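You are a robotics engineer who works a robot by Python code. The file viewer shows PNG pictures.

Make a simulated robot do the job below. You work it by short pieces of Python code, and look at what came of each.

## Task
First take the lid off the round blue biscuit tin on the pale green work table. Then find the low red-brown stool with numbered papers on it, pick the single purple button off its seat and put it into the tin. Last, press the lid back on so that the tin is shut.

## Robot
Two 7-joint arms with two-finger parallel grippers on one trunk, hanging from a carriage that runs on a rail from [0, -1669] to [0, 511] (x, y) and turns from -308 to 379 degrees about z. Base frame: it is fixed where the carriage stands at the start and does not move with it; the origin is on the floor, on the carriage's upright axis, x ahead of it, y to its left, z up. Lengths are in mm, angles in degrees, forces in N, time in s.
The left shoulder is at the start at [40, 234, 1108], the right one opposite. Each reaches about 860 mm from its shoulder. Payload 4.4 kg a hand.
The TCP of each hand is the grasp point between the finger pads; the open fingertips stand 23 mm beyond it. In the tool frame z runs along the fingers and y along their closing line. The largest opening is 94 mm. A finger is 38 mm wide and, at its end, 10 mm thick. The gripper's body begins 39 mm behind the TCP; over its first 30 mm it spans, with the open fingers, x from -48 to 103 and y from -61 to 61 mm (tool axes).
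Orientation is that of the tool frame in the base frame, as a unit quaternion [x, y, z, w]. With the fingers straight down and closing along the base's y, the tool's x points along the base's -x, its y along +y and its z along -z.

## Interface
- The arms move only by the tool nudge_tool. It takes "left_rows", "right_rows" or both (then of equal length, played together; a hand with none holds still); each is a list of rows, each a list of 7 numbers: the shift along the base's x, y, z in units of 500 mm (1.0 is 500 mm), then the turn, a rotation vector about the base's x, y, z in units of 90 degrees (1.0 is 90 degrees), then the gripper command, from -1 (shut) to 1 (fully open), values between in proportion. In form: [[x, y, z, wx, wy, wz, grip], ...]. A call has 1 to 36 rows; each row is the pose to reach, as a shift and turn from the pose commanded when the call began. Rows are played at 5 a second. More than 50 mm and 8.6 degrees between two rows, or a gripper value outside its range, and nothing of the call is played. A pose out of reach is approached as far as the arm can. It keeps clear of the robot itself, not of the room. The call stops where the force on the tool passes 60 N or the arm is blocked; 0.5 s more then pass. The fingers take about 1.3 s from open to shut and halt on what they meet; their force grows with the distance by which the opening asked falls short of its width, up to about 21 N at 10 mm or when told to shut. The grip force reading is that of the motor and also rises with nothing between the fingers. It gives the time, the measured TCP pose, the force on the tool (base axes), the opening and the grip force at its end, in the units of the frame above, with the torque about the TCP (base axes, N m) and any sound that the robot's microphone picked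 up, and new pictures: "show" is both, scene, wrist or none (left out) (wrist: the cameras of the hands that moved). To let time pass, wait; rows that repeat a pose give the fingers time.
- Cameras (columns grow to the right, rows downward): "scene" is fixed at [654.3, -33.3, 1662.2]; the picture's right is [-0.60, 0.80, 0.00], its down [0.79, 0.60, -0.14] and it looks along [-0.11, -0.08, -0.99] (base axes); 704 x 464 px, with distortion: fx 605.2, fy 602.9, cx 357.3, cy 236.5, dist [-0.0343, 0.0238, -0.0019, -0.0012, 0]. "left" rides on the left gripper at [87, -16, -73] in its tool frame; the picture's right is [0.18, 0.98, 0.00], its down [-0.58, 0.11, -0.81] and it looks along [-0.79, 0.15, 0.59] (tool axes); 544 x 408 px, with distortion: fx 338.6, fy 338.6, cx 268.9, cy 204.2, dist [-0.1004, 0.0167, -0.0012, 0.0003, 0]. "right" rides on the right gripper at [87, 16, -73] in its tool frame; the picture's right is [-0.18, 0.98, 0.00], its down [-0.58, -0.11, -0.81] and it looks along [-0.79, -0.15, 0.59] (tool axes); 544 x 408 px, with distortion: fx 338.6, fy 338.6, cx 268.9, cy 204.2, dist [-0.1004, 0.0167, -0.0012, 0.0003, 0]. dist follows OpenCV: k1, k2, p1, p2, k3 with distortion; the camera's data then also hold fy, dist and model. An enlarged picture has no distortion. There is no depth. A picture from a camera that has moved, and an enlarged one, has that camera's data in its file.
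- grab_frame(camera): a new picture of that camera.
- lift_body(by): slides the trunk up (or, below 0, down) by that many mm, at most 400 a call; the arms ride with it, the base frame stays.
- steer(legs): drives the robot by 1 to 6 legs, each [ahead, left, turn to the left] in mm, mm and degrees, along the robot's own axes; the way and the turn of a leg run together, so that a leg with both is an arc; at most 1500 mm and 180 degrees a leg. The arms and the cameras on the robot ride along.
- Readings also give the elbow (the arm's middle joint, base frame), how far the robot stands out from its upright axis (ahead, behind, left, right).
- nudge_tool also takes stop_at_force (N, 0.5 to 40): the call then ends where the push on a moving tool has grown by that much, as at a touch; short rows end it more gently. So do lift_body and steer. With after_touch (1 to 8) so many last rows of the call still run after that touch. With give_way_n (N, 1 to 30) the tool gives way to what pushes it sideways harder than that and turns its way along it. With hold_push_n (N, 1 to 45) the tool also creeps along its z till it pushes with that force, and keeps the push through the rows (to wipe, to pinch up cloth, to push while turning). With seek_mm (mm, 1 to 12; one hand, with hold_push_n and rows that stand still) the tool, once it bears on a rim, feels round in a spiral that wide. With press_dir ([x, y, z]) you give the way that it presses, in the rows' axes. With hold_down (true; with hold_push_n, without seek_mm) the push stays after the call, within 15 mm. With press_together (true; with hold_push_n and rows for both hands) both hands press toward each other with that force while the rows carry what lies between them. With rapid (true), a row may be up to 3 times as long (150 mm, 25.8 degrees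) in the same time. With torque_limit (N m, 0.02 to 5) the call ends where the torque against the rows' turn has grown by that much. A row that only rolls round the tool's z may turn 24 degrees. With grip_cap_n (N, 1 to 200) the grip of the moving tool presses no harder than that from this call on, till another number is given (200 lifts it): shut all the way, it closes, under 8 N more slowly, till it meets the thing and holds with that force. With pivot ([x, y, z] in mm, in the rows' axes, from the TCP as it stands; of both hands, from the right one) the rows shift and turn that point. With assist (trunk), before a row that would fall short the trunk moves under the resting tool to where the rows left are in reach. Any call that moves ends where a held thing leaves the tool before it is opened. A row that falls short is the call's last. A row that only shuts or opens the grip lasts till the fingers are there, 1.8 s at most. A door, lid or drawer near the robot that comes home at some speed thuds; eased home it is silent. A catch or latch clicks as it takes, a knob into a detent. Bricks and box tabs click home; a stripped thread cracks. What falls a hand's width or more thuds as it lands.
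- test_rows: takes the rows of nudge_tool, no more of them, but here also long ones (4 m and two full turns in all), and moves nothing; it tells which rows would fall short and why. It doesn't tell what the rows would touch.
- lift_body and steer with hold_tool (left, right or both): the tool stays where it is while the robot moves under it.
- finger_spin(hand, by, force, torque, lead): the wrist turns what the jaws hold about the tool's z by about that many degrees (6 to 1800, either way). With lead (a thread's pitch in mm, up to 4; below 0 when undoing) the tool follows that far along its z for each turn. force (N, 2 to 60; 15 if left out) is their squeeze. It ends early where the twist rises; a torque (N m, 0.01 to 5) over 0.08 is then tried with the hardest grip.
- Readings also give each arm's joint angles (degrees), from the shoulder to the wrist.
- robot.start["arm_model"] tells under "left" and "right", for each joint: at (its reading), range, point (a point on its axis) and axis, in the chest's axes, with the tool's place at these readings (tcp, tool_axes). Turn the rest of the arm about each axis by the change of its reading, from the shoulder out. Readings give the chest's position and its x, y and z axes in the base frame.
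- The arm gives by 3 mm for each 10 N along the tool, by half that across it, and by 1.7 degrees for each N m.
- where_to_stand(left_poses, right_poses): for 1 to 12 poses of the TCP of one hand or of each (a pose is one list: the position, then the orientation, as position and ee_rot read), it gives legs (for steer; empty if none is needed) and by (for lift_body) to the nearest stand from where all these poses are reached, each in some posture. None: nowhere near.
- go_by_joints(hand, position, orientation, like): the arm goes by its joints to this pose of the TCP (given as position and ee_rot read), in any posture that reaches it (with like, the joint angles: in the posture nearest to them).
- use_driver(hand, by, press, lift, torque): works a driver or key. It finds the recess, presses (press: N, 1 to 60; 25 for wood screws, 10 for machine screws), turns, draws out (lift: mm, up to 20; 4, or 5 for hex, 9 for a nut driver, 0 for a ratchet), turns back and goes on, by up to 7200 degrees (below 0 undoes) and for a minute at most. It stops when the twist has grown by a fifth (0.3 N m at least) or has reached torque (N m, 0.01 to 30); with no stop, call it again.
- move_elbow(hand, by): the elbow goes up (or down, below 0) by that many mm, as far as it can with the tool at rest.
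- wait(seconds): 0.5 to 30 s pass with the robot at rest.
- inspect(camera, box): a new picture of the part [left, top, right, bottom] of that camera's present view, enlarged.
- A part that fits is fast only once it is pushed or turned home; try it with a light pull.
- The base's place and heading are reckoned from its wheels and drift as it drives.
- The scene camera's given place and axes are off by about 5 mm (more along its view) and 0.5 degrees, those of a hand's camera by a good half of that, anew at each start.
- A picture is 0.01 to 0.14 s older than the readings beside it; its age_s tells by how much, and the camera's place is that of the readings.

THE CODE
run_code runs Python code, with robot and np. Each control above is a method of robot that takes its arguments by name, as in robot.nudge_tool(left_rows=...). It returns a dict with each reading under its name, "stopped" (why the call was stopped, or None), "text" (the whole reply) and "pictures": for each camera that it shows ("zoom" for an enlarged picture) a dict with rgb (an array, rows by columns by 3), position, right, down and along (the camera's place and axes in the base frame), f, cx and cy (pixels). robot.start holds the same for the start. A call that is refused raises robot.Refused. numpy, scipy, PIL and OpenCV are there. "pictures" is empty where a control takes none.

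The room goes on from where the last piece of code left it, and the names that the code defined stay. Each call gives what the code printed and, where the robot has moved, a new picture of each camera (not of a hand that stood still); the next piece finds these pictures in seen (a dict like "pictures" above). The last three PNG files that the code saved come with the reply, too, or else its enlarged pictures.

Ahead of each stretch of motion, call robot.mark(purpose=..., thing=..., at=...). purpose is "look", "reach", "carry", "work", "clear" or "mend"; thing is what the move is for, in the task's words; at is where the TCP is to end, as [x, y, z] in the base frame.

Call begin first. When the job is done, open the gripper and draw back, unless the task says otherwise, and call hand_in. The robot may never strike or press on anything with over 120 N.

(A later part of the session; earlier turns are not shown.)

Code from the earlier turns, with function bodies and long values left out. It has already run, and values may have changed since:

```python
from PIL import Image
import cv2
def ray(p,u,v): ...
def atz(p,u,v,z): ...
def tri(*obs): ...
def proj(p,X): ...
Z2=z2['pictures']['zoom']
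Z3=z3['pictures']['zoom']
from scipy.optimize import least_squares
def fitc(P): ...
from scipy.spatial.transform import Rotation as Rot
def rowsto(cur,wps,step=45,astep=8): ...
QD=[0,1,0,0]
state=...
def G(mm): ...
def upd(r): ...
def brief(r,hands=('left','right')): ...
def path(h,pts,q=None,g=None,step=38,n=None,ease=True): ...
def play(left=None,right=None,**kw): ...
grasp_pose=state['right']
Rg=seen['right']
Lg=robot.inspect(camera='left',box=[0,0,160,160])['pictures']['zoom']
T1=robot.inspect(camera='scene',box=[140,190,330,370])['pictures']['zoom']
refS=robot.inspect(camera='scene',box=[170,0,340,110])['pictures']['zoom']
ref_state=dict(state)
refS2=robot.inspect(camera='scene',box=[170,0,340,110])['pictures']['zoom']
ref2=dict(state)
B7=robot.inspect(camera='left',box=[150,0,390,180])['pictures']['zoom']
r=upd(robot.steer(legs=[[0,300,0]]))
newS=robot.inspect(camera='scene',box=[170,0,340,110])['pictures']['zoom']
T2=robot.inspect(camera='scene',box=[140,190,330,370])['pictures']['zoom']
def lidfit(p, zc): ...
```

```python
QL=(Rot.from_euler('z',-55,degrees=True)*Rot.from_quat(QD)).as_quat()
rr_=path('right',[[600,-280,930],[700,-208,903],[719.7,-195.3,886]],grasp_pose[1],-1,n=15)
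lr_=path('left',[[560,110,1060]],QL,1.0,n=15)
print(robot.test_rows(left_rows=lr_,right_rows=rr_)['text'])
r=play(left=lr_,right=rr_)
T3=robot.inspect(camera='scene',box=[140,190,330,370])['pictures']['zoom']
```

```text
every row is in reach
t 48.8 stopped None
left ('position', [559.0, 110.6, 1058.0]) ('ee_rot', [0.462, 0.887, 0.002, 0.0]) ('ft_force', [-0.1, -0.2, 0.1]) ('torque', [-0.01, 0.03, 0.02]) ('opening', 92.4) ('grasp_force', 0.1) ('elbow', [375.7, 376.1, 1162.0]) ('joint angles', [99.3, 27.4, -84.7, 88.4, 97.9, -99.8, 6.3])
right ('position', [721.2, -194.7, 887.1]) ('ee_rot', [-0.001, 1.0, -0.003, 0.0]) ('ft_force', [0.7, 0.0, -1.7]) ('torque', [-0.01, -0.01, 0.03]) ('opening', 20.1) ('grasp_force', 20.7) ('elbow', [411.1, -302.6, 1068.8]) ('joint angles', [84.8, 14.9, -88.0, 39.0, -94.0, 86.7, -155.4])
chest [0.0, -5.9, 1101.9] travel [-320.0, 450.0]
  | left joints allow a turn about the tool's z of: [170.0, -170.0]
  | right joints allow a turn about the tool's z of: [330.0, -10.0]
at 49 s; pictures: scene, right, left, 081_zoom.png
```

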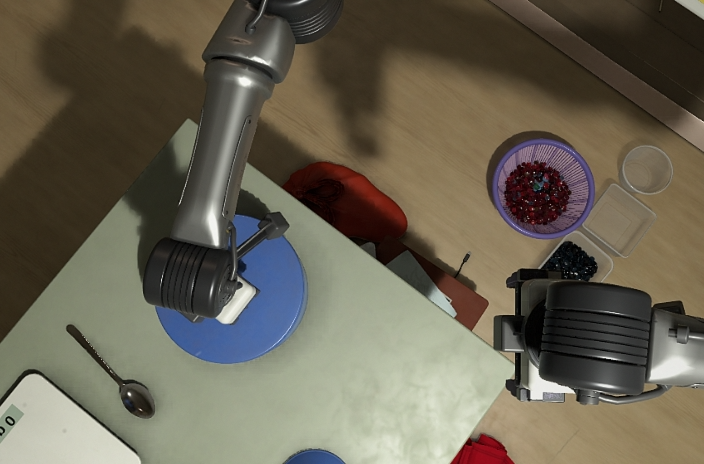

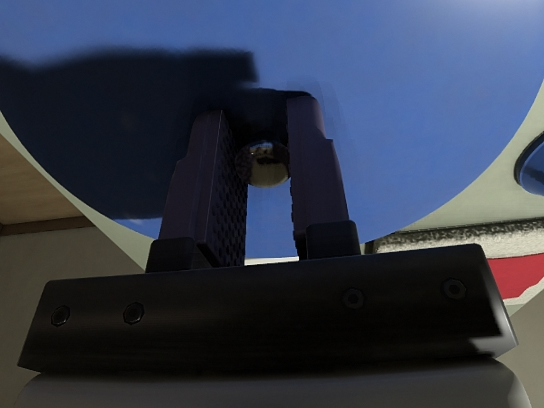

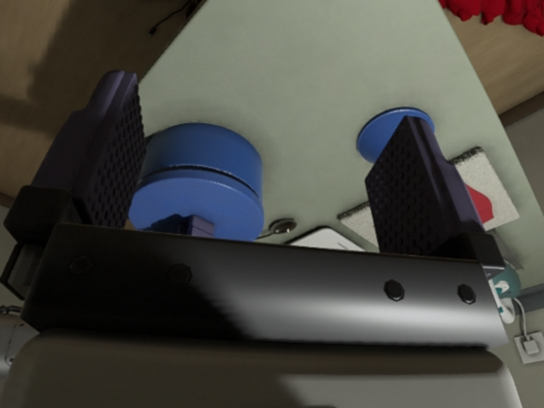

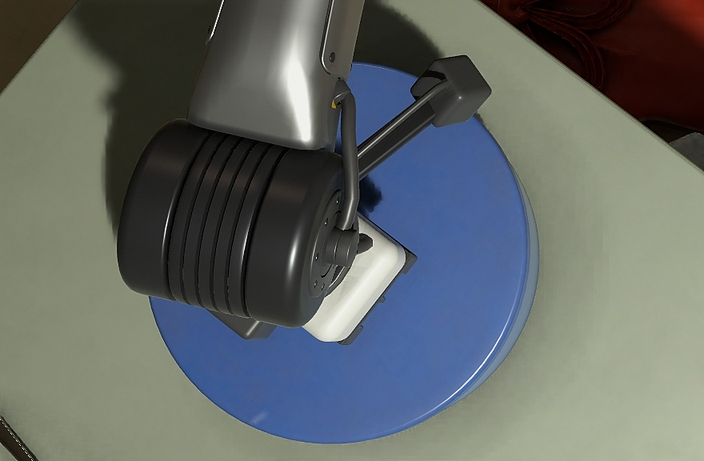

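```python
from scipy.ndimage import map_coordinates
def edgepts(p,c,z,angs,r0=90,r1=110):
    b=p['rgb'][...,2].astype(float)-p['rgb'][...,0]
    out=[]
    for a in np.radians(angs):
        rs=np.arange(r0,r1,0.1);X=np.c_[c[0]+rs*np.cos(a),c[1]+rs*np.sin(a),np.full(len(rs),z)]
        uv=proj(p,X);v=map_coordinates(b,[uv[:,1],uv[:,0]],order=1)
        th=(v[:20].mean()+v[-20:].mean())/2
        out.append(rs[np.where(v>th)[0].max()])
    return np.array(out)
dz=state['right'][0][2]-grasp_pose[0][2]
angs=np.arange(-65,16,5)
a0=edgepts(Z2,(722.3,-196.5),835,angs);a1=edgepts(T3,(722.3,-196.5),835+dz,angs)
print(a0,a1,sep='\n')
A=np.c_[np.cos(np.radians(angs)),np.sin(np.radians(angs))]
print('shift',np.linalg.lstsq(A,a1-a0,rcond=None)[0])
def blob(p,u,v):
    s=p['rgb'][v-12:v+13,u-12:u+13,0].astype(float);s=np.clip(s-np.median(s)-8,0,None);yy,xx=np.mgrid[-12:13,-12:13]
    return u+(s*xx).sum()/s.sum(),v+(s*yy).sum()/s.sum()
print(atz(Z2,*blob(Z2,270,414),836),atz(T3,*blob(T3,260,417),836+dz))
LL=robot.inspect(camera='left',box=[120,110,290,240])['pictures']['zoom']
```

```text
[ 99.6  99.7  99.6  99.6  99.7  99.7  99.7  99.7  99.8  99.8  99.8  99.8
  99.8  99.8  99.9  99.9 100. ]
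[109.8 108.8 109.9 109.3 108.3 102.6  99.1  99.2  99.3  99.3  99.4  99.5
  99.5  99.5  99.6  99.7  99.8]
shift [-1.3  -9.45]
[ 818.77 -174.05  836.  ] [ 817.71 -173.05  861.4 ]
at 49 s; pictures: 083_zoom.png
```

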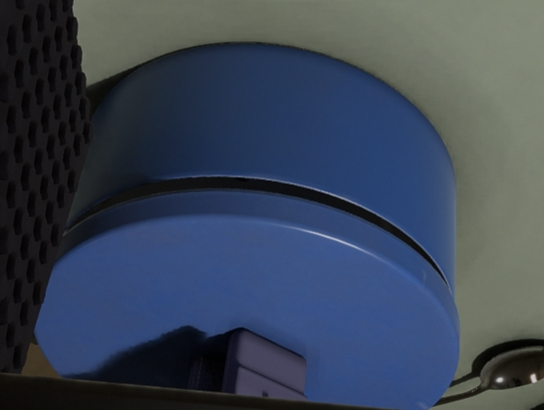

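```python
robot.mark(purpose='work',thing='lid of the blue biscuit tin',at=[721,-195,861])
z0=state['right'][0][2]
rv=(Rot.from_quat(grasp_pose[1])*Rot.from_quat(state['right'][1]).inv()).as_rotvec(degrees=True)/90*0.6
rows=[[0.0,-0.4/500,float(z-z0)/500,float(rv[0]),0,0,-1] for z in [883,879,876,874,872,870,868,866,864,862,860.5,859,857.5,856]]
r=play(right=rows,stop_at_force=15)
LL2=robot.inspect(camera='left',box=[120,110,290,240])['pictures']['zoom']
```

```text
t 52.2 stopped stopped in row 14 (right hand): the force on the tool changed by as much as was asked; the commanded pose now lies on the row's line, as far along as the tool got
right ('position', [719.3, -197.0, 863.0]) ('ee_rot', [-0.001, 1.0, -0.001, 0.001]) ('ft_force', [0.3, 1.1, -1.1]) ('torque', [0.0, -0.01, 0.03]) ('opening', 20.1) ('grasp_force', 21.0) ('elbow', [411.6, -299.6, 1059.4]) ('joint angles', [83.0, 14.6, -88.2, 37.9, -94.4, 84.6, -156.0])
chest [0.1, -6.0, 1101.7] travel [-319.0, 451.0]
  | right joints allow a turn about the tool's z of: [330.0, -10.0]
  | stopped in row 14 (right hand): the force on the tool changed by as much as was asked; the commanded pose now lies on the row's line, as far along as the tool got
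at 52 s; pictures: scene, right, 085_zoom.png
```

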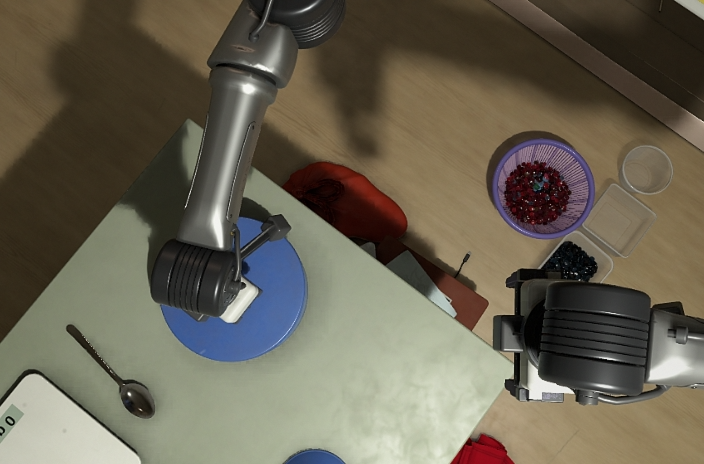

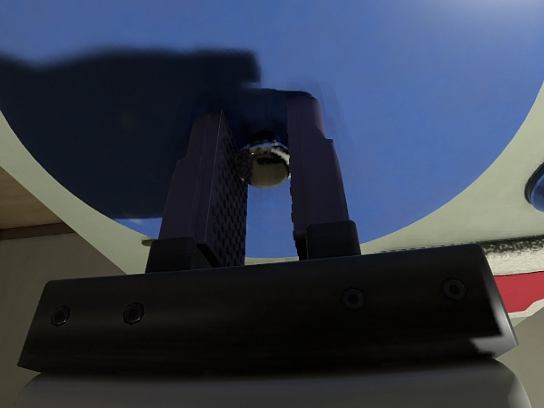

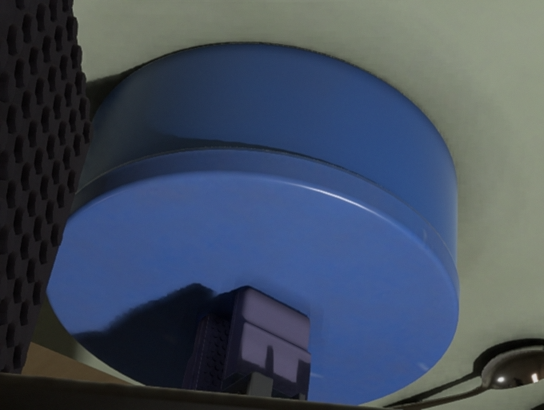

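```python
T4=robot.inspect(camera='scene',box=[140,190,330,370])['pictures']['zoom']
angs=np.arange(-35,16,5)
print(edgepts(T4,(722.3,-196.5),835,angs)-edgepts(Z2,(722.3,-196.5),835,angs))
r=play(right=[[0,0,0,0,0,0,-1]]*8,hold_push_n=30)
LL3=robot.inspect(camera='left',box=[120,110,290,240])['pictures']['zoom']
T5=robot.inspect(camera='scene',box=[140,190,330,370])['pictures']['zoom']
print(edgepts(T5,(722.3,-196.5),835,angs)-edgepts(Z2,(722.3,-196.5),835,angs))
Image.fromarray(np.hstack([LL2['rgb'],LL3['rgb']])).save('a.png')
```

```text
[-0.1 -0.1 -0.2 -0.3 -0.3 -0.3 -0.4 -0.5 -0.5 -0.5 -0.7]
t 54.0 stopped None
right ('position', [721.6, -197.5, 861.5]) ('ee_rot', [0.0, 1.0, 0.0, 0.002]) ('ft_force', [-6.3, -1.5, 28.5]) ('torque', [0.01, 0.23, 0.06]) ('opening', 20.4) ('grasp_force', 21.1) ('elbow', [410.6, -297.3, 1055.7]) ('joint angles', [82.8, 14.2, -88.2, 37.3, -94.4, 84.4, -156.3])
chest [0.9, -6.8, 1101.6] travel [-319.0, 451.0]
  | right joints allow a turn about the tool's z of: [330.0, -10.0]
[1.8 1.9 1.8 1.8 1.9 1.9 1.8 1.7 1.7 1.6 1.4]
at 54 s; pictures: scene, a.png
```

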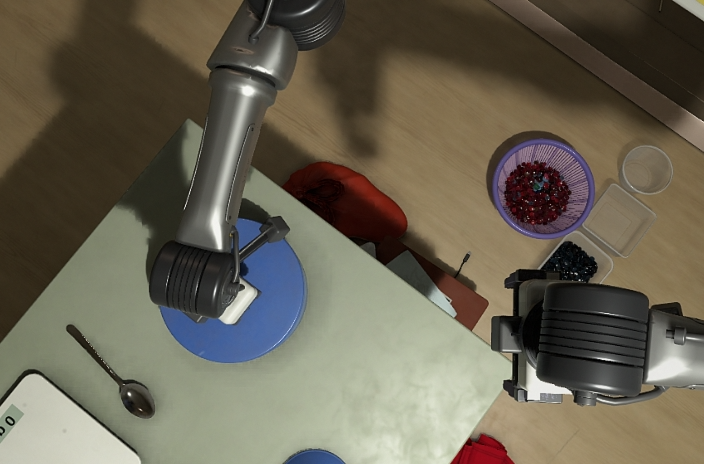

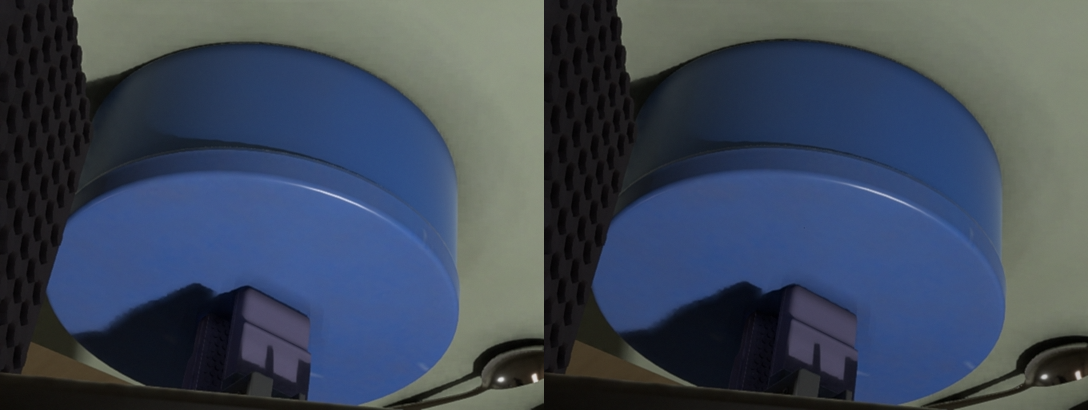

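```python
Rn=robot.grab_frame(camera='right')['pictures']['right']
def crop(p,b,s=4,g=0.6): return np.array(Image.fromarray(np.clip((p['rgb']/255.)**g*255,0,255).astype(np.uint8)).crop(b).resize(((b[2]-b[0])*s,(b[3]-b[1])*s),Image.LANCZOS))
Image.fromarray(np.hstack([crop(Rg,(190,70,340,270)),crop(Rn,(190,70,340,270))])).save('a.png')
def lidrad(p,tcp):
    return edgepts(p,tcp[:2],tcp[2]-26,np.array([-65,-55,-45,-35,35,45,55]),85,115)
print(lidrad(Rg,grasp_pose[0]),lidrad(Rn,state['right'][0]))
LZ=robot.inspect(camera='left',box=[160,115,250,183])['pictures']['zoom']
Image.fromarray(LZ['rgb']).resize((1088,820),Image.LANCZOS).save('b.png')
Image.fromarray(Lg['rgb']).resize((1088,820),Image.LANCZOS).save('c.png')
```

```text
[107.6 107.9 100.1  92.9 102.4 101.7 100.8] [106.5 106.5  97.3  91.2 102.6 102.  101.4]
at 54 s; pictures: a.png, b.png, c.png
```

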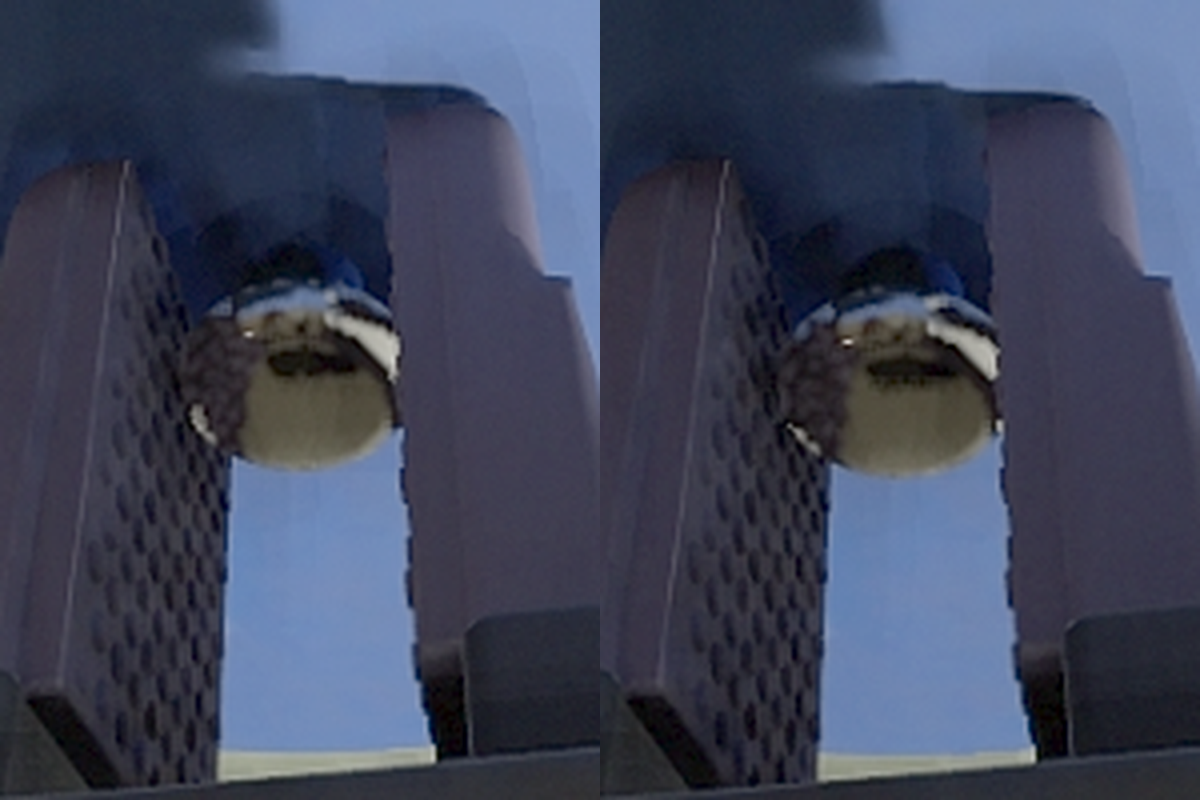

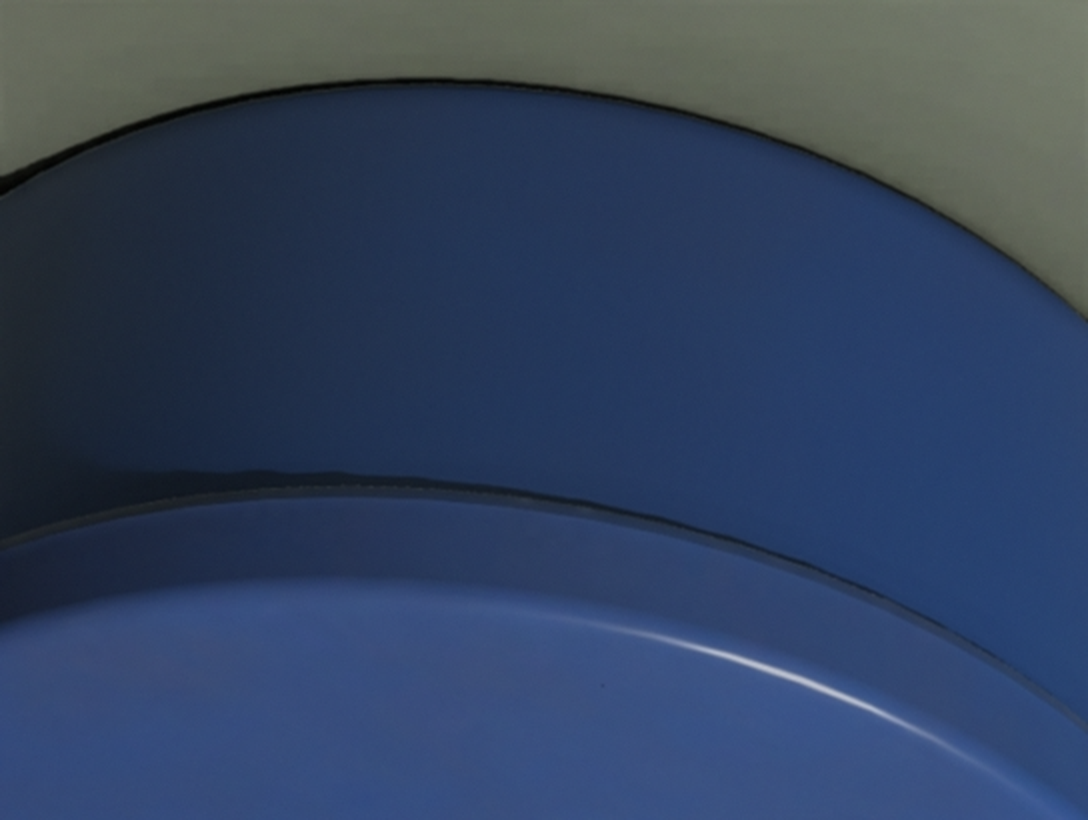

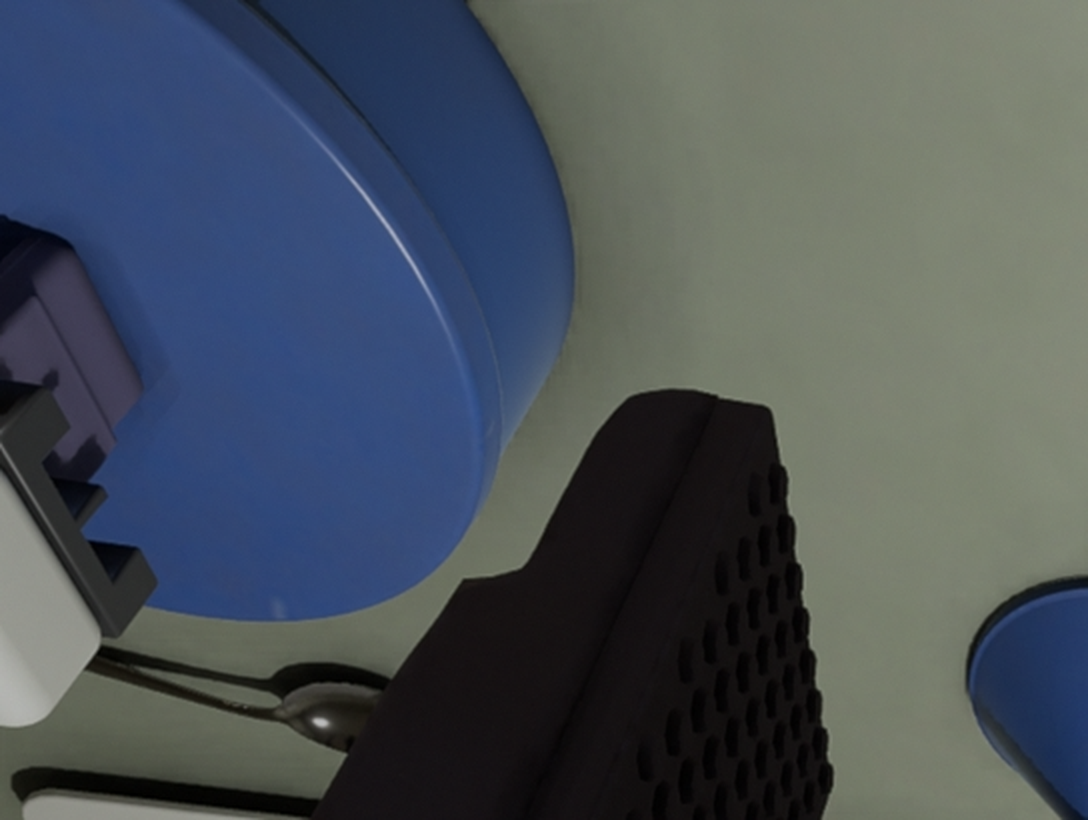

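```python
def skirt(p,base,sk,s=2):
    def res(c):
        a=[np.linalg.norm(atz(p,u/s,v/s,750)[:2]-c[:2])-97.3 for u,v in base]
        b=[np.linalg.norm(atz(p,u/s,v/s,c[2])[:2]-c[:2])-99.5 for u,v in sk]
        return a+b
    r=least_squares(res,[720,-197,820]);return r.x,np.abs(r.fun).max()
print('now',skirt(LZ,[(10,192),(150,127),(280,93),(420,82),(580,95),(740,128),(900,193),(1000,252),(1080,317)],[(10,545),(150,505),(300,488),(430,488),(560,503),(720,542),(880,598),(1000,665),(1080,725)]))
print('first',skirt(Lg,[(467,3),(510,70),(545,140),(568,215),(574,280)],[(252,3),(300,53),(350,108),(400,170),(450,250),(485,325),(500,390)]))
print('first, right cam',skirt(Z3,[(180,102),(240,63),(310,51),(370,66),(400,85)],[(170,185),(220,150),(270,130),(320,122),(370,126),(395,133)],1))
```

```text
now (array([ 720.64, -197.1 ,  820.2 ]), np.float64(0.8492670427826852))
first (array([ 718.99, -197.98,  820.08]), np.float64(1.078655475818593))
first, right cam (array([ 721.16, -199.08,  820.6 ]), np.float64(0.8768961126867794))
at 54 s; pictures: none, as the robot has not moved
```

```python
r=upd(robot.wait(seconds=0.5));brief(r,['right'])
```

```text
t 54.5 stopped None
right ('position', [721.6, -197.5, 861.5]) ('ee_rot', [0.0, 1.0, 0.0, 0.002]) ('ft_force', [-5.7, -1.1, 28.0]) ('torque', [0.04, 0.18, 0.0]) ('opening', 20.4) ('grasp_force', 20.6) ('elbow', [411.0, -295.6, 1054.6]) ('joint angles', [82.8, 14.2, -88.2, 37.3, -94.4, 84.4, -156.3])
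chest [1.0, -6.8, 1101.6] travel [-319.0, 451.0]
at 54 s; pictures: scene
```

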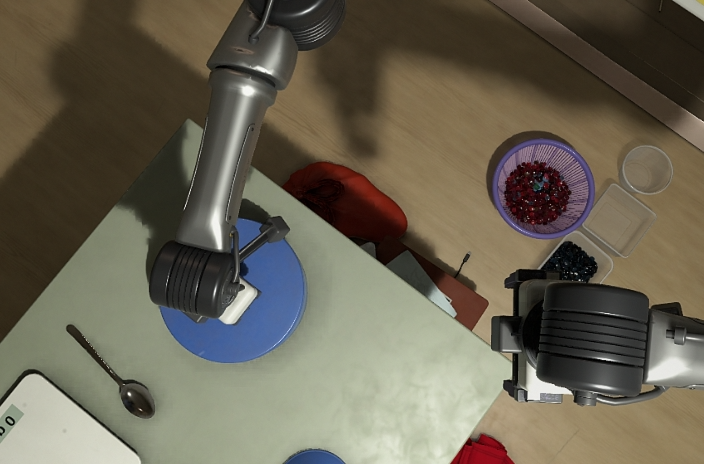

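```python
def up(d):
    r=upd(robot.nudge_tool(right_rows=[[0,0,d/500,0,0,0,-1]]*3))
    print(d,r['right_position'],r['right_ft_force'],r['stopped'],[l for l in r['text'].split('\n') if 'heard' in l]);return r
r=up(4)
for i in range(10):
    f=r['right_ft_force'][2]
    if f<-2.8 or r['right_position'][2]>864.3 or 'heard' in r['text']: break
    r=up(float(np.clip((f+3)*0.25,0.5,3)))
```

```text
4 [721.7, -197.4, 861.5] [-4.8, -1.9, 19.7] None []
3.0 [721.7, -197.4, 861.5] [-1.1, -2.8, 14.5] None []
3.0 [720.1, -196.5, 862.0] [2.6, -0.5, 7.5] None []
2.625 [719.5, -196.4, 860.6] [1.6, 0.9, 5.0] None []
2.0 [719.0, -197.6, 861.1] [0.4, 0.6, 1.7] None []
1.175 [718.8, -197.6, 861.4] [1.6, 0.3, -1.7] None []
0.5 [720.0, -197.3, 863.6] [-1.3, -0.5, -0.6] None []
0.6 [719.8, -197.3, 862.7] [0.7, 0.7, -1.2] None []
0.5 [719.8, -197.4, 862.7] [0.3, 0.5, -0.9] None []
0.525 [719.2, -196.0, 864.0] [-0.1, -0.3, -0.6] None []
0.6 [718.5, -196.2, 863.6] [1.3, 0.6, -1.7] None []
at 62 s; pictures: scene, right
```

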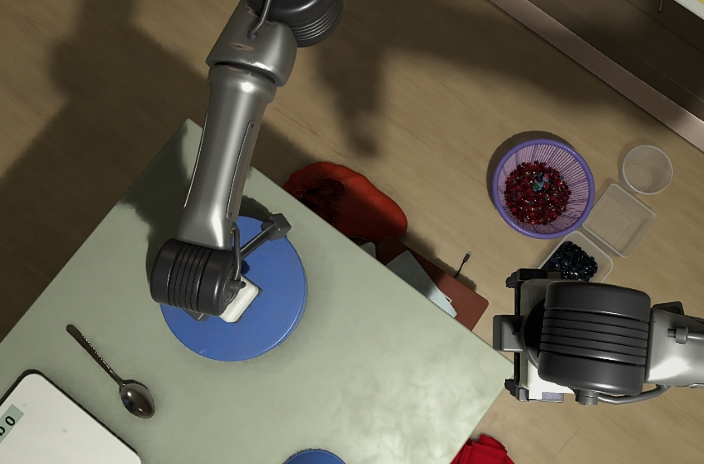

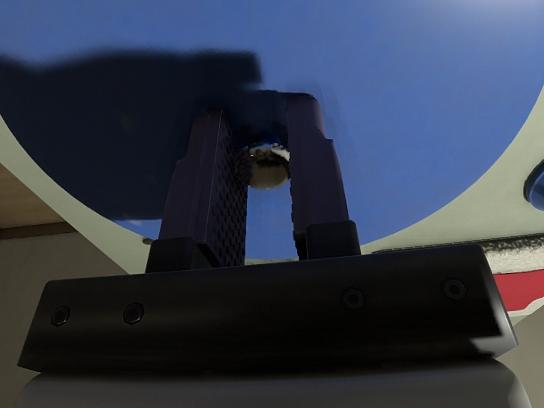

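```python
LZ2=robot.inspect(camera='left',box=[160,115,250,183])['pictures']['zoom']
Image.fromarray(LZ2['rgb']).resize((1088,820),Image.LANCZOS).save('b.png')
Rn2=robot.grab_frame(camera='right')['pictures']['right']
Image.fromarray(np.hstack([crop(Rn,(190,70,340,270)),crop(Rn2,(190,70,340,270))])).save('a.png')
def prof(p):
    g=p['rgb'].astype(float)
    out=[]
    for u in (120,210,300,400):
        c=g[:,u-3:u+4].mean(1)
        v1=np.argmin(c[20:130].sum(1))+20
        bb=c[:,2]-c[:,0]; v2=np.argmin(bb[225:330])+225
        out.append((int(v1),int(v2),int(v2-v1)))
    return out
print(prof(LZ),prof(LZ2))
```

```text
[(49, 246, 197), (40, 243, 203), (48, 254, 206), (74, 282, 208)] [(55, 256, 201), (47, 252, 205), (55, 265, 210), (83, 296, 213)]
at 62 s; pictures: b.png, a.png
```

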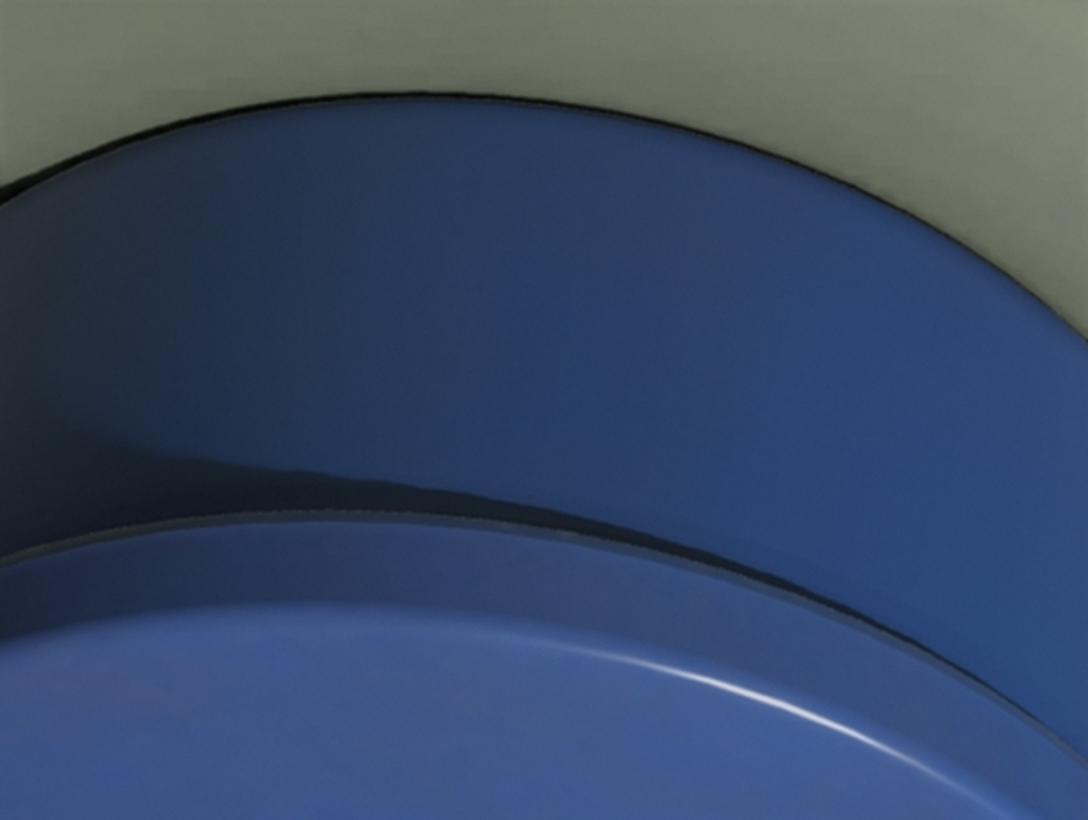

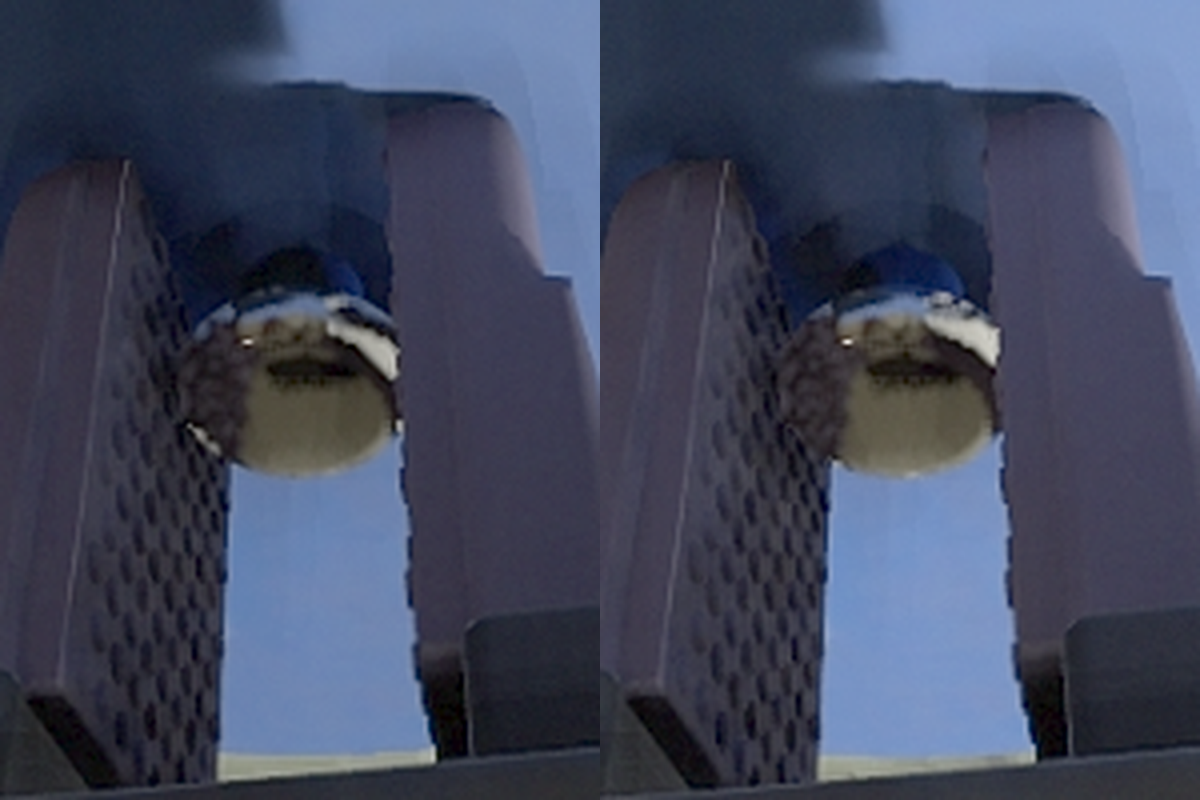

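```python
robot.mark(purpose='mend',thing='lid of the blue biscuit tin',at=[719,-196,872])
r=play(right=[[0,0,z/500,0,0,0,-1] for z in np.arange(1,9.1,1.0)],stop_at_force=1.5)
LZ3=robot.inspect(camera='left',box=[160,115,250,183])['pictures']['zoom']
print(prof(LZ3))
T6=robot.inspect(camera='scene',box=[140,190,330,370])['pictures']['zoom']
```

```text
t 64.3 stopped None
right ('position', [719.4, -195.0, 873.4]) ('ee_rot', [0.0, 1.0, -0.001, 0.0]) ('ft_force', [-0.2, 0.0, -1.3]) ('torque', [0.02, 0.01, 0.02]) ('opening', 20.4) ('grasp_force', 21.2) ('elbow', [407.8, -302.1, 1061.2]) ('joint angles', [83.7, 14.8, -88.1, 38.6, -94.2, 85.5, -155.6])
chest [-1.4, -5.5, 1102.2] travel [-319.0, 451.0]
  | right joints allow a turn about the tool's z of: [330.0, -10.0]
[(54, 282, 228), (46, 280, 234), (54, 292, 238), (82, 320, 238)]
at 64 s; pictures: scene, right, 111_zoom.png, 112_zoom.png
```

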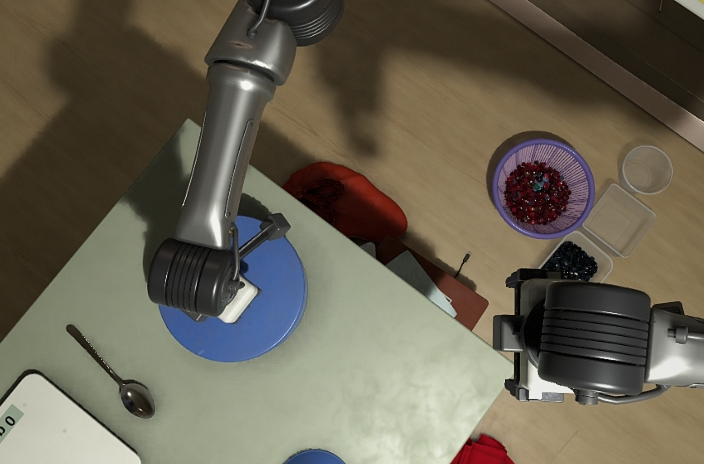

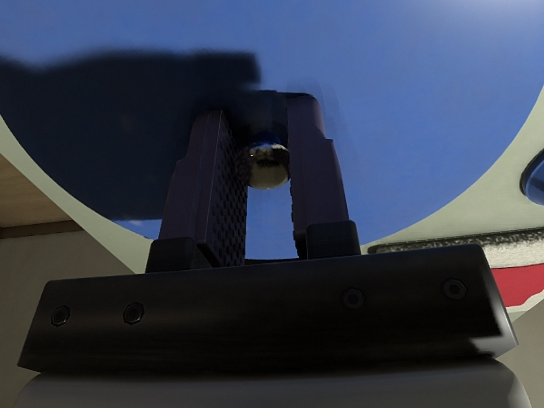

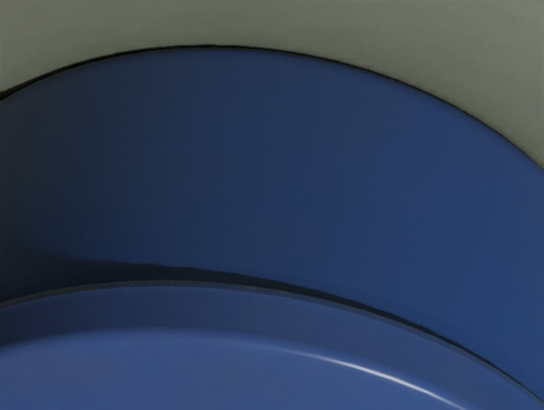

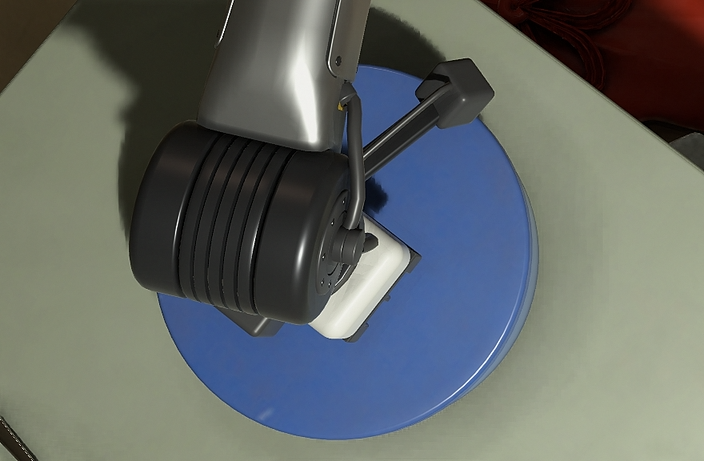

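```python
r=play(right=[[0,0,z/500,0,0,0,-1] for z in (1.5,3,4.5,5.5)],stop_at_force=1.5)
print(r['text'])
T7=robot.inspect(camera='scene',box=[140,190,330,370])['pictures']['zoom']
LL4=robot.inspect(camera='left',box=[120,110,290,240])['pictures']['zoom']
```

```text
t 65.4 stopped None
right ('position', [720.6, -196.1, 878.9]) ('ee_rot', [0.0, 1.0, -0.001, 0.001]) ('ft_force', [0.1, 0.9, -0.9]) ('torque', [0.03, 0.02, 0.01]) ('opening', 20.4) ('grasp_force', 21.5) ('elbow', [410.4, -303.8, 1062.6]) ('joint angles', [84.3, 14.8, -88.1, 38.4, -94.0, 86.0, -155.7])
chest [-1.4, -5.7, 1102.2] travel [-319.0, 451.0]
  | right joints allow a turn about the tool's z of: [330.0, -10.0]
time: 65.4
left_position: [557.8, 112.3, 1057.4]
left_ee_rot: [0.462, 0.887, 0.001, 0.0]
left_ft_force: [0.0, -0.4, -0.1]
left_torque: [-0.03, 0.03, -0.01]
left_opening: 92.4
left_grasp_force: 0.0
left_joint angles: [99.3, 27.3, -84.7, 88.3, 97.9, -99.8, 6.3]
left_elbow: [375.7, 376.1, 1162.0]
right_position: [720.6, -196.1, 878.9]
right_ee_rot: [0.0, 1.0, -0.001, 0.001]
right_ft_force: [0.1, 0.9, -0.9]
right_torque: [0.03, 0.02, 0.01]
right_opening: 20.4
right_grasp_force: 21.5
right_joint angles: [84.3, 14.8, -88.1, 38.4, -94.0, 86.0, -155.7]
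right_elbow: [410.4, -303.8, 1062.6]
right joints allow a turn about the tool's z of: [330.0, -10.0]
trunk travel left (down, up): [-319.0, 451.0]
robot x, y, heading: [2.1, -7.8, 0.4]
stands out: [769.0, 94.0, 450.0, 367.0]
chest position: [-1.4, -5.7, 1102.2]
chest axes: [[0.9999, 0.0102, -0.0001], [-0.0102, 0.9999, 0.0], [0.0001, 0.0, 1.0]]
at 65 s; pictures: scene, right, 115_zoom.png, 116_zoom.png
```

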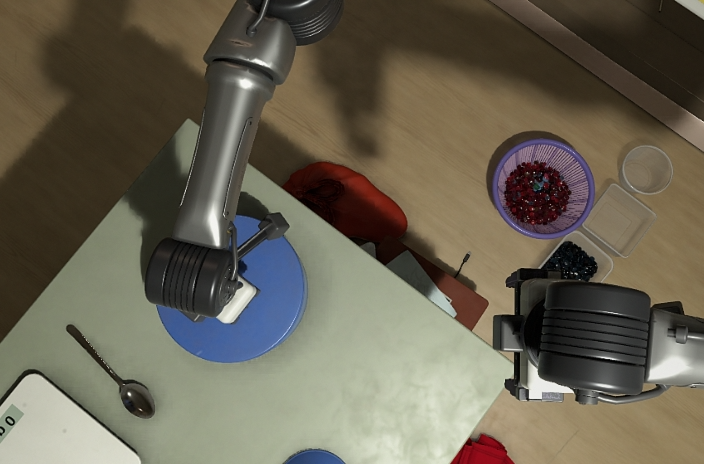

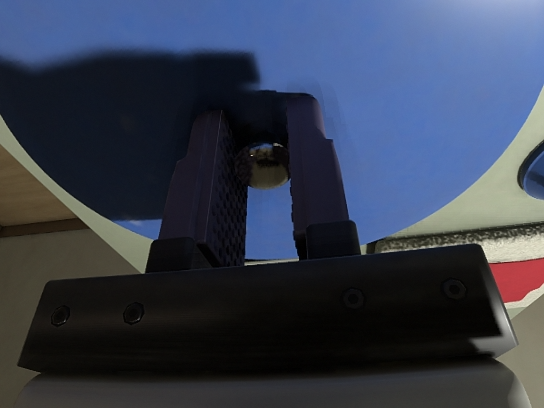

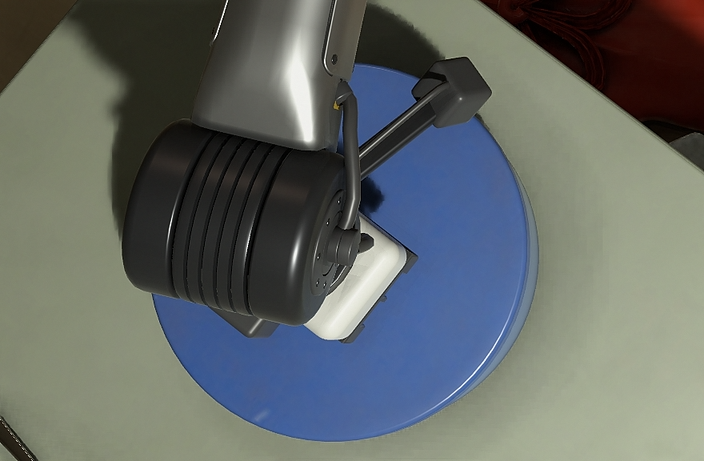

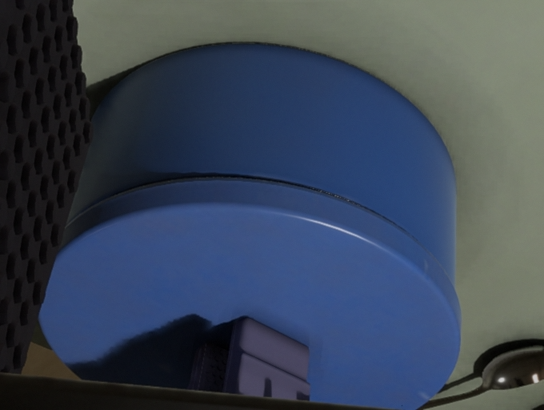

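```python
def lidoff(p,dz,angs=np.r_[np.arange(-35,46,5),165,170,175,-155,-150]):
    d=edgepts(p,(722.3,-196.5),835+dz,angs,94,105)-edgepts(Z2,(722.3,-196.5),835,angs,94,105)
    A=np.c_[np.cos(np.radians(angs)),np.sin(np.radians(angs))]
    ok=np.ones(len(d),bool)
    for _ in range(3):
        s=np.linalg.lstsq(A[ok],d[ok],rcond=None)[0];ok=np.abs(A@s-d)<max(0.3,np.median(np.abs(A@s-d))*3)
    return s,d
for n,p,dz in(('hover1',T3,25.4),('15N',T4,1.3),('28N',T5,0),('873',T6,12.3),('now',T7,17.8)):
    print(n,*lidoff(p,dz))
# tin foot, now against start
angs=np.arange(95,150,10)
print(edgepts(T7,(722.3,-196.5),752,angs,93,104)-edgepts(Z2,(722.3,-196.5),752,angs,93,104))
# open rim of the tin against the shut lid
e=[(350,71),(164,262),(335,435),(527,245),(218,128),(218,386),(470,119),(470,377)]
def ridge(p,c,z,angs):
    b=p['rgb'][...,2].astype(float)-p['rgb'][...,0];out=[]
    for a in np.radians(angs):
        rs=np.arange(94,101,0.1);X=np.c_[c[0]+rs*np.cos(a),c[1]+rs*np.sin(a),np.full(len(rs),z)]
        uv=proj(p,X);v=map_coordinates(b,[uv[:,1],uv[:,0]],order=1);out.append(X[np.argmax(v)])
    return out
print('rim',fitc(ridge(T2,(722.3,-196.5),834,np.arange(-170,40,10))))
angs=np.arange(-170,45,10);rr=edgepts(Z2,(722.3,-196.5),834,angs,94,105)
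print('lid',fitc(np.c_[722.3+rr*np.cos(np.radians(angs)),-196.5+rr*np.sin(np.radians(angs))]))
```

```text
hover1 [-0.28  0.64] [-0.6 -0.6 -0.5 -0.5 -0.4 -0.4 -0.3 -0.3 -0.2 -0.2 -0.1 -0.1  0.   0.1
  0.2  0.2  0.2  0.  -0.2  1.8 -0.6 -0.5]
15N [-0.75 -0.32] [-0.5 -0.5 -0.5 -0.6 -0.6 -0.6 -0.7 -0.7 -0.7 -0.8 -0.8 -0.8 -0.9 -0.8
 -0.7 -0.8 -0.8  0.1  0.1  0.9  0.3  0.3]
28N [ 1.78 -0.59] [ 1.7  1.8  1.8  1.9  1.9  1.8  1.8  1.7  1.7  1.6  1.5  1.4  1.3  1.2
  1.1  1.   0.7 -2.  -2.1  1.9 -1.6 -1.4]
873 [-1.22  0.07] [-1.  -1.2 -1.1 -1.2 -1.2 -1.2 -1.2 -1.2 -1.2 -1.2 -1.1 -1.1 -1.1 -1.
 -0.9 -0.9 -0.9  0.6  0.6  4.1  0.4  0.5]
now [-0.26 -0.43] [ 0.  -0.1 -0.1 -0.1 -0.2 -0.2 -0.2 -0.3 -0.3 -0.4 -0.3 -0.4 -0.4 -0.5
 -0.4 -0.5 -0.5 -0.2 -0.2  4.7 -0.1  0. ]
[-0.5 -0.4 -0.2  0.   0.4  1.2]
rim (array([ 722.44, -196.62,   97.58]), np.float64(0.23830248854079628))
lid (array([ 722.64, -196.46,   99.71]), np.float64(0.12709211266485454))
at 65 s; pictures: none, as the robot has not moved
```

```python
def foot(p,angs=np.arange(85,146,5)):
    b=cv2.GaussianBlur(p['rgb'][...,2].astype(float)-p['rgb'][...,1],(0,0),0.8);out=[]
    for a in angs:
        rs=np.arange(95,102,0.05);v=0
        for da in np.linspace(-2,2,9):
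            t=np.radians(a+da);X=np.c_[722.3+rs*np.cos(t),-196.5+rs*np.sin(t),np.full(len(rs),752)]
            uv=proj(p,X);v=v+map_coordinates(b,[uv[:,1],uv[:,0]],order=1)/9
        i=np.where(v>v[-15:].mean()+12)[0];out.append(rs[i.max()] if len(i) else np.nan)
    return np.array(out)
f0=foot(Z2)
for n,p in(('open',T1),('open2',T2),('hover',T3),('15N',T4),('28N',T5),('873',T6),('now',T7)): print(n,foot(p)-f0)
```

```text
open [0.05 0.   0.   0.05 0.05 0.   0.   0.05 0.05 0.05 0.   0.1  0.  ]
open2 [ 0.05  0.    0.05  0.    0.1   0.05  0.05  0.05  0.05  0.05  0.    0.05
 -0.05]
hover [0.05 0.05 0.05 0.   0.1  0.   0.05 0.05 0.1  0.05 0.   0.05 0.05]
15N [-0.15 -0.2  -0.2  -0.15 -0.2  -0.35 -0.25 -0.2  -0.3  -0.3  -0.25 -0.2
 -0.25]
28N [-0.05 -0.25 -0.35 -0.4  -0.5  -0.7  -0.75 -0.85 -0.95 -1.   -1.1  -1.15
 -1.25]
873 [-0.75 -0.8  -0.7  -0.65 -0.5  -0.55 -0.4  -0.35 -0.3  -0.2  -0.15  0.05
  0.1 ]
now [-0.75 -0.8  -0.7  -0.6  -0.55 -0.55 -0.45 -0.35 -0.25 -0.1  -0.15  0.
  0.1 ]
at 65 s; pictures: none, as the robot has not moved
```

```python
robot.mark(purpose='work',thing='lid of the blue biscuit tin',at=[720,-196.5,861])
z0=state['right'][0][2]
rows=[[-0.8/500,-0.4/500,float(z-z0)/500,0,0,0,-1] for z in [876.5,874,871,868,865,862.5,860.5,858.5,857]]
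r=play(right=rows,stop_at_force=8)
def snap():
    a=robot.inspect(camera='left',box=[160,115,250,183])['pictures']['zoom'];b=robot.inspect(camera='scene',box=[140,190,330,370])['pictures']['zoom']
    f=foot(b)-f0;an=np.radians(np.arange(85,146,5));t=np.linalg.lstsq(np.c_[np.cos(an),np.sin(an)],f,rcond=None)[0]
    print('profile',prof(a),'lid',lidoff(b,0)[0],'tin',t);return a,b
A1=snap()
if r['right_position'][2]<865:
    r=play(right=[[0,0,0,0,0,0,-1]]*10,hold_push_n=45)
    A2=snap()
```

```text
t 67.9 stopped stopped in row 9 (right hand): the force on the tool changed by as much as was asked; the commanded pose now lies on the row's line, as far along as the tool got
right ('position', [718.3, -196.9, 861.5]) ('ee_rot', [-0.001, 1.0, 0.0, 0.0]) ('ft_force', [-0.1, 1.9, -0.6]) ('torque', [0.0, 0.02, 0.05]) ('opening', 20.4) ('grasp_force', 20.9) ('elbow', [408.8, -302.8, 1057.0]) ('joint angles', [82.9, 15.0, -88.3, 38.7, -94.3, 84.5, -155.7])
chest [-1.3, -5.6, 1102.1] travel [-319.0, 451.0]
  | right joints allow a turn about the tool's z of: [330.0, -10.0]
  | stopped in row 9 (right hand): the force on the tool changed by as much as was asked; the commanded pose now lies on the row's line, as far along as the tool got
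profile [(53, 246, 193), (46, 241, 195), (54, 256, 202), (83, 287, 204)] lid [-1.92 -1.06] tin [-1.05 -1.19]
t 70.0 stopped None
right ('position', [722.6, -198.2, 861.9]) ('ee_rot', [0.0, 1.0, 0.001, 0.001]) ('ft_force', [-9.9, -0.1, 43.5]) ('torque', [0.0, 0.36, -0.01]) ('opening', 20.4) ('grasp_force', 20.6) ('elbow', [408.3, -295.6, 1057.7]) ('joint angles', [82.7, 14.2, -88.2, 37.1, -94.2, 84.4, -156.5])
chest [1.8, -6.8, 1101.8] travel [-319.0, 451.0]
  | right joints allow a turn about the tool's z of: [330.0, -10.0]
profile [(52, 245, 193), (43, 239, 196), (50, 253, 203), (77, 281, 204)] lid [ 2.56 -1.4 ] tin [nan nan]
at 70 s; pictures: scene, right, 120_zoom.png, 122_zoom.png, 123_zoom.png
```

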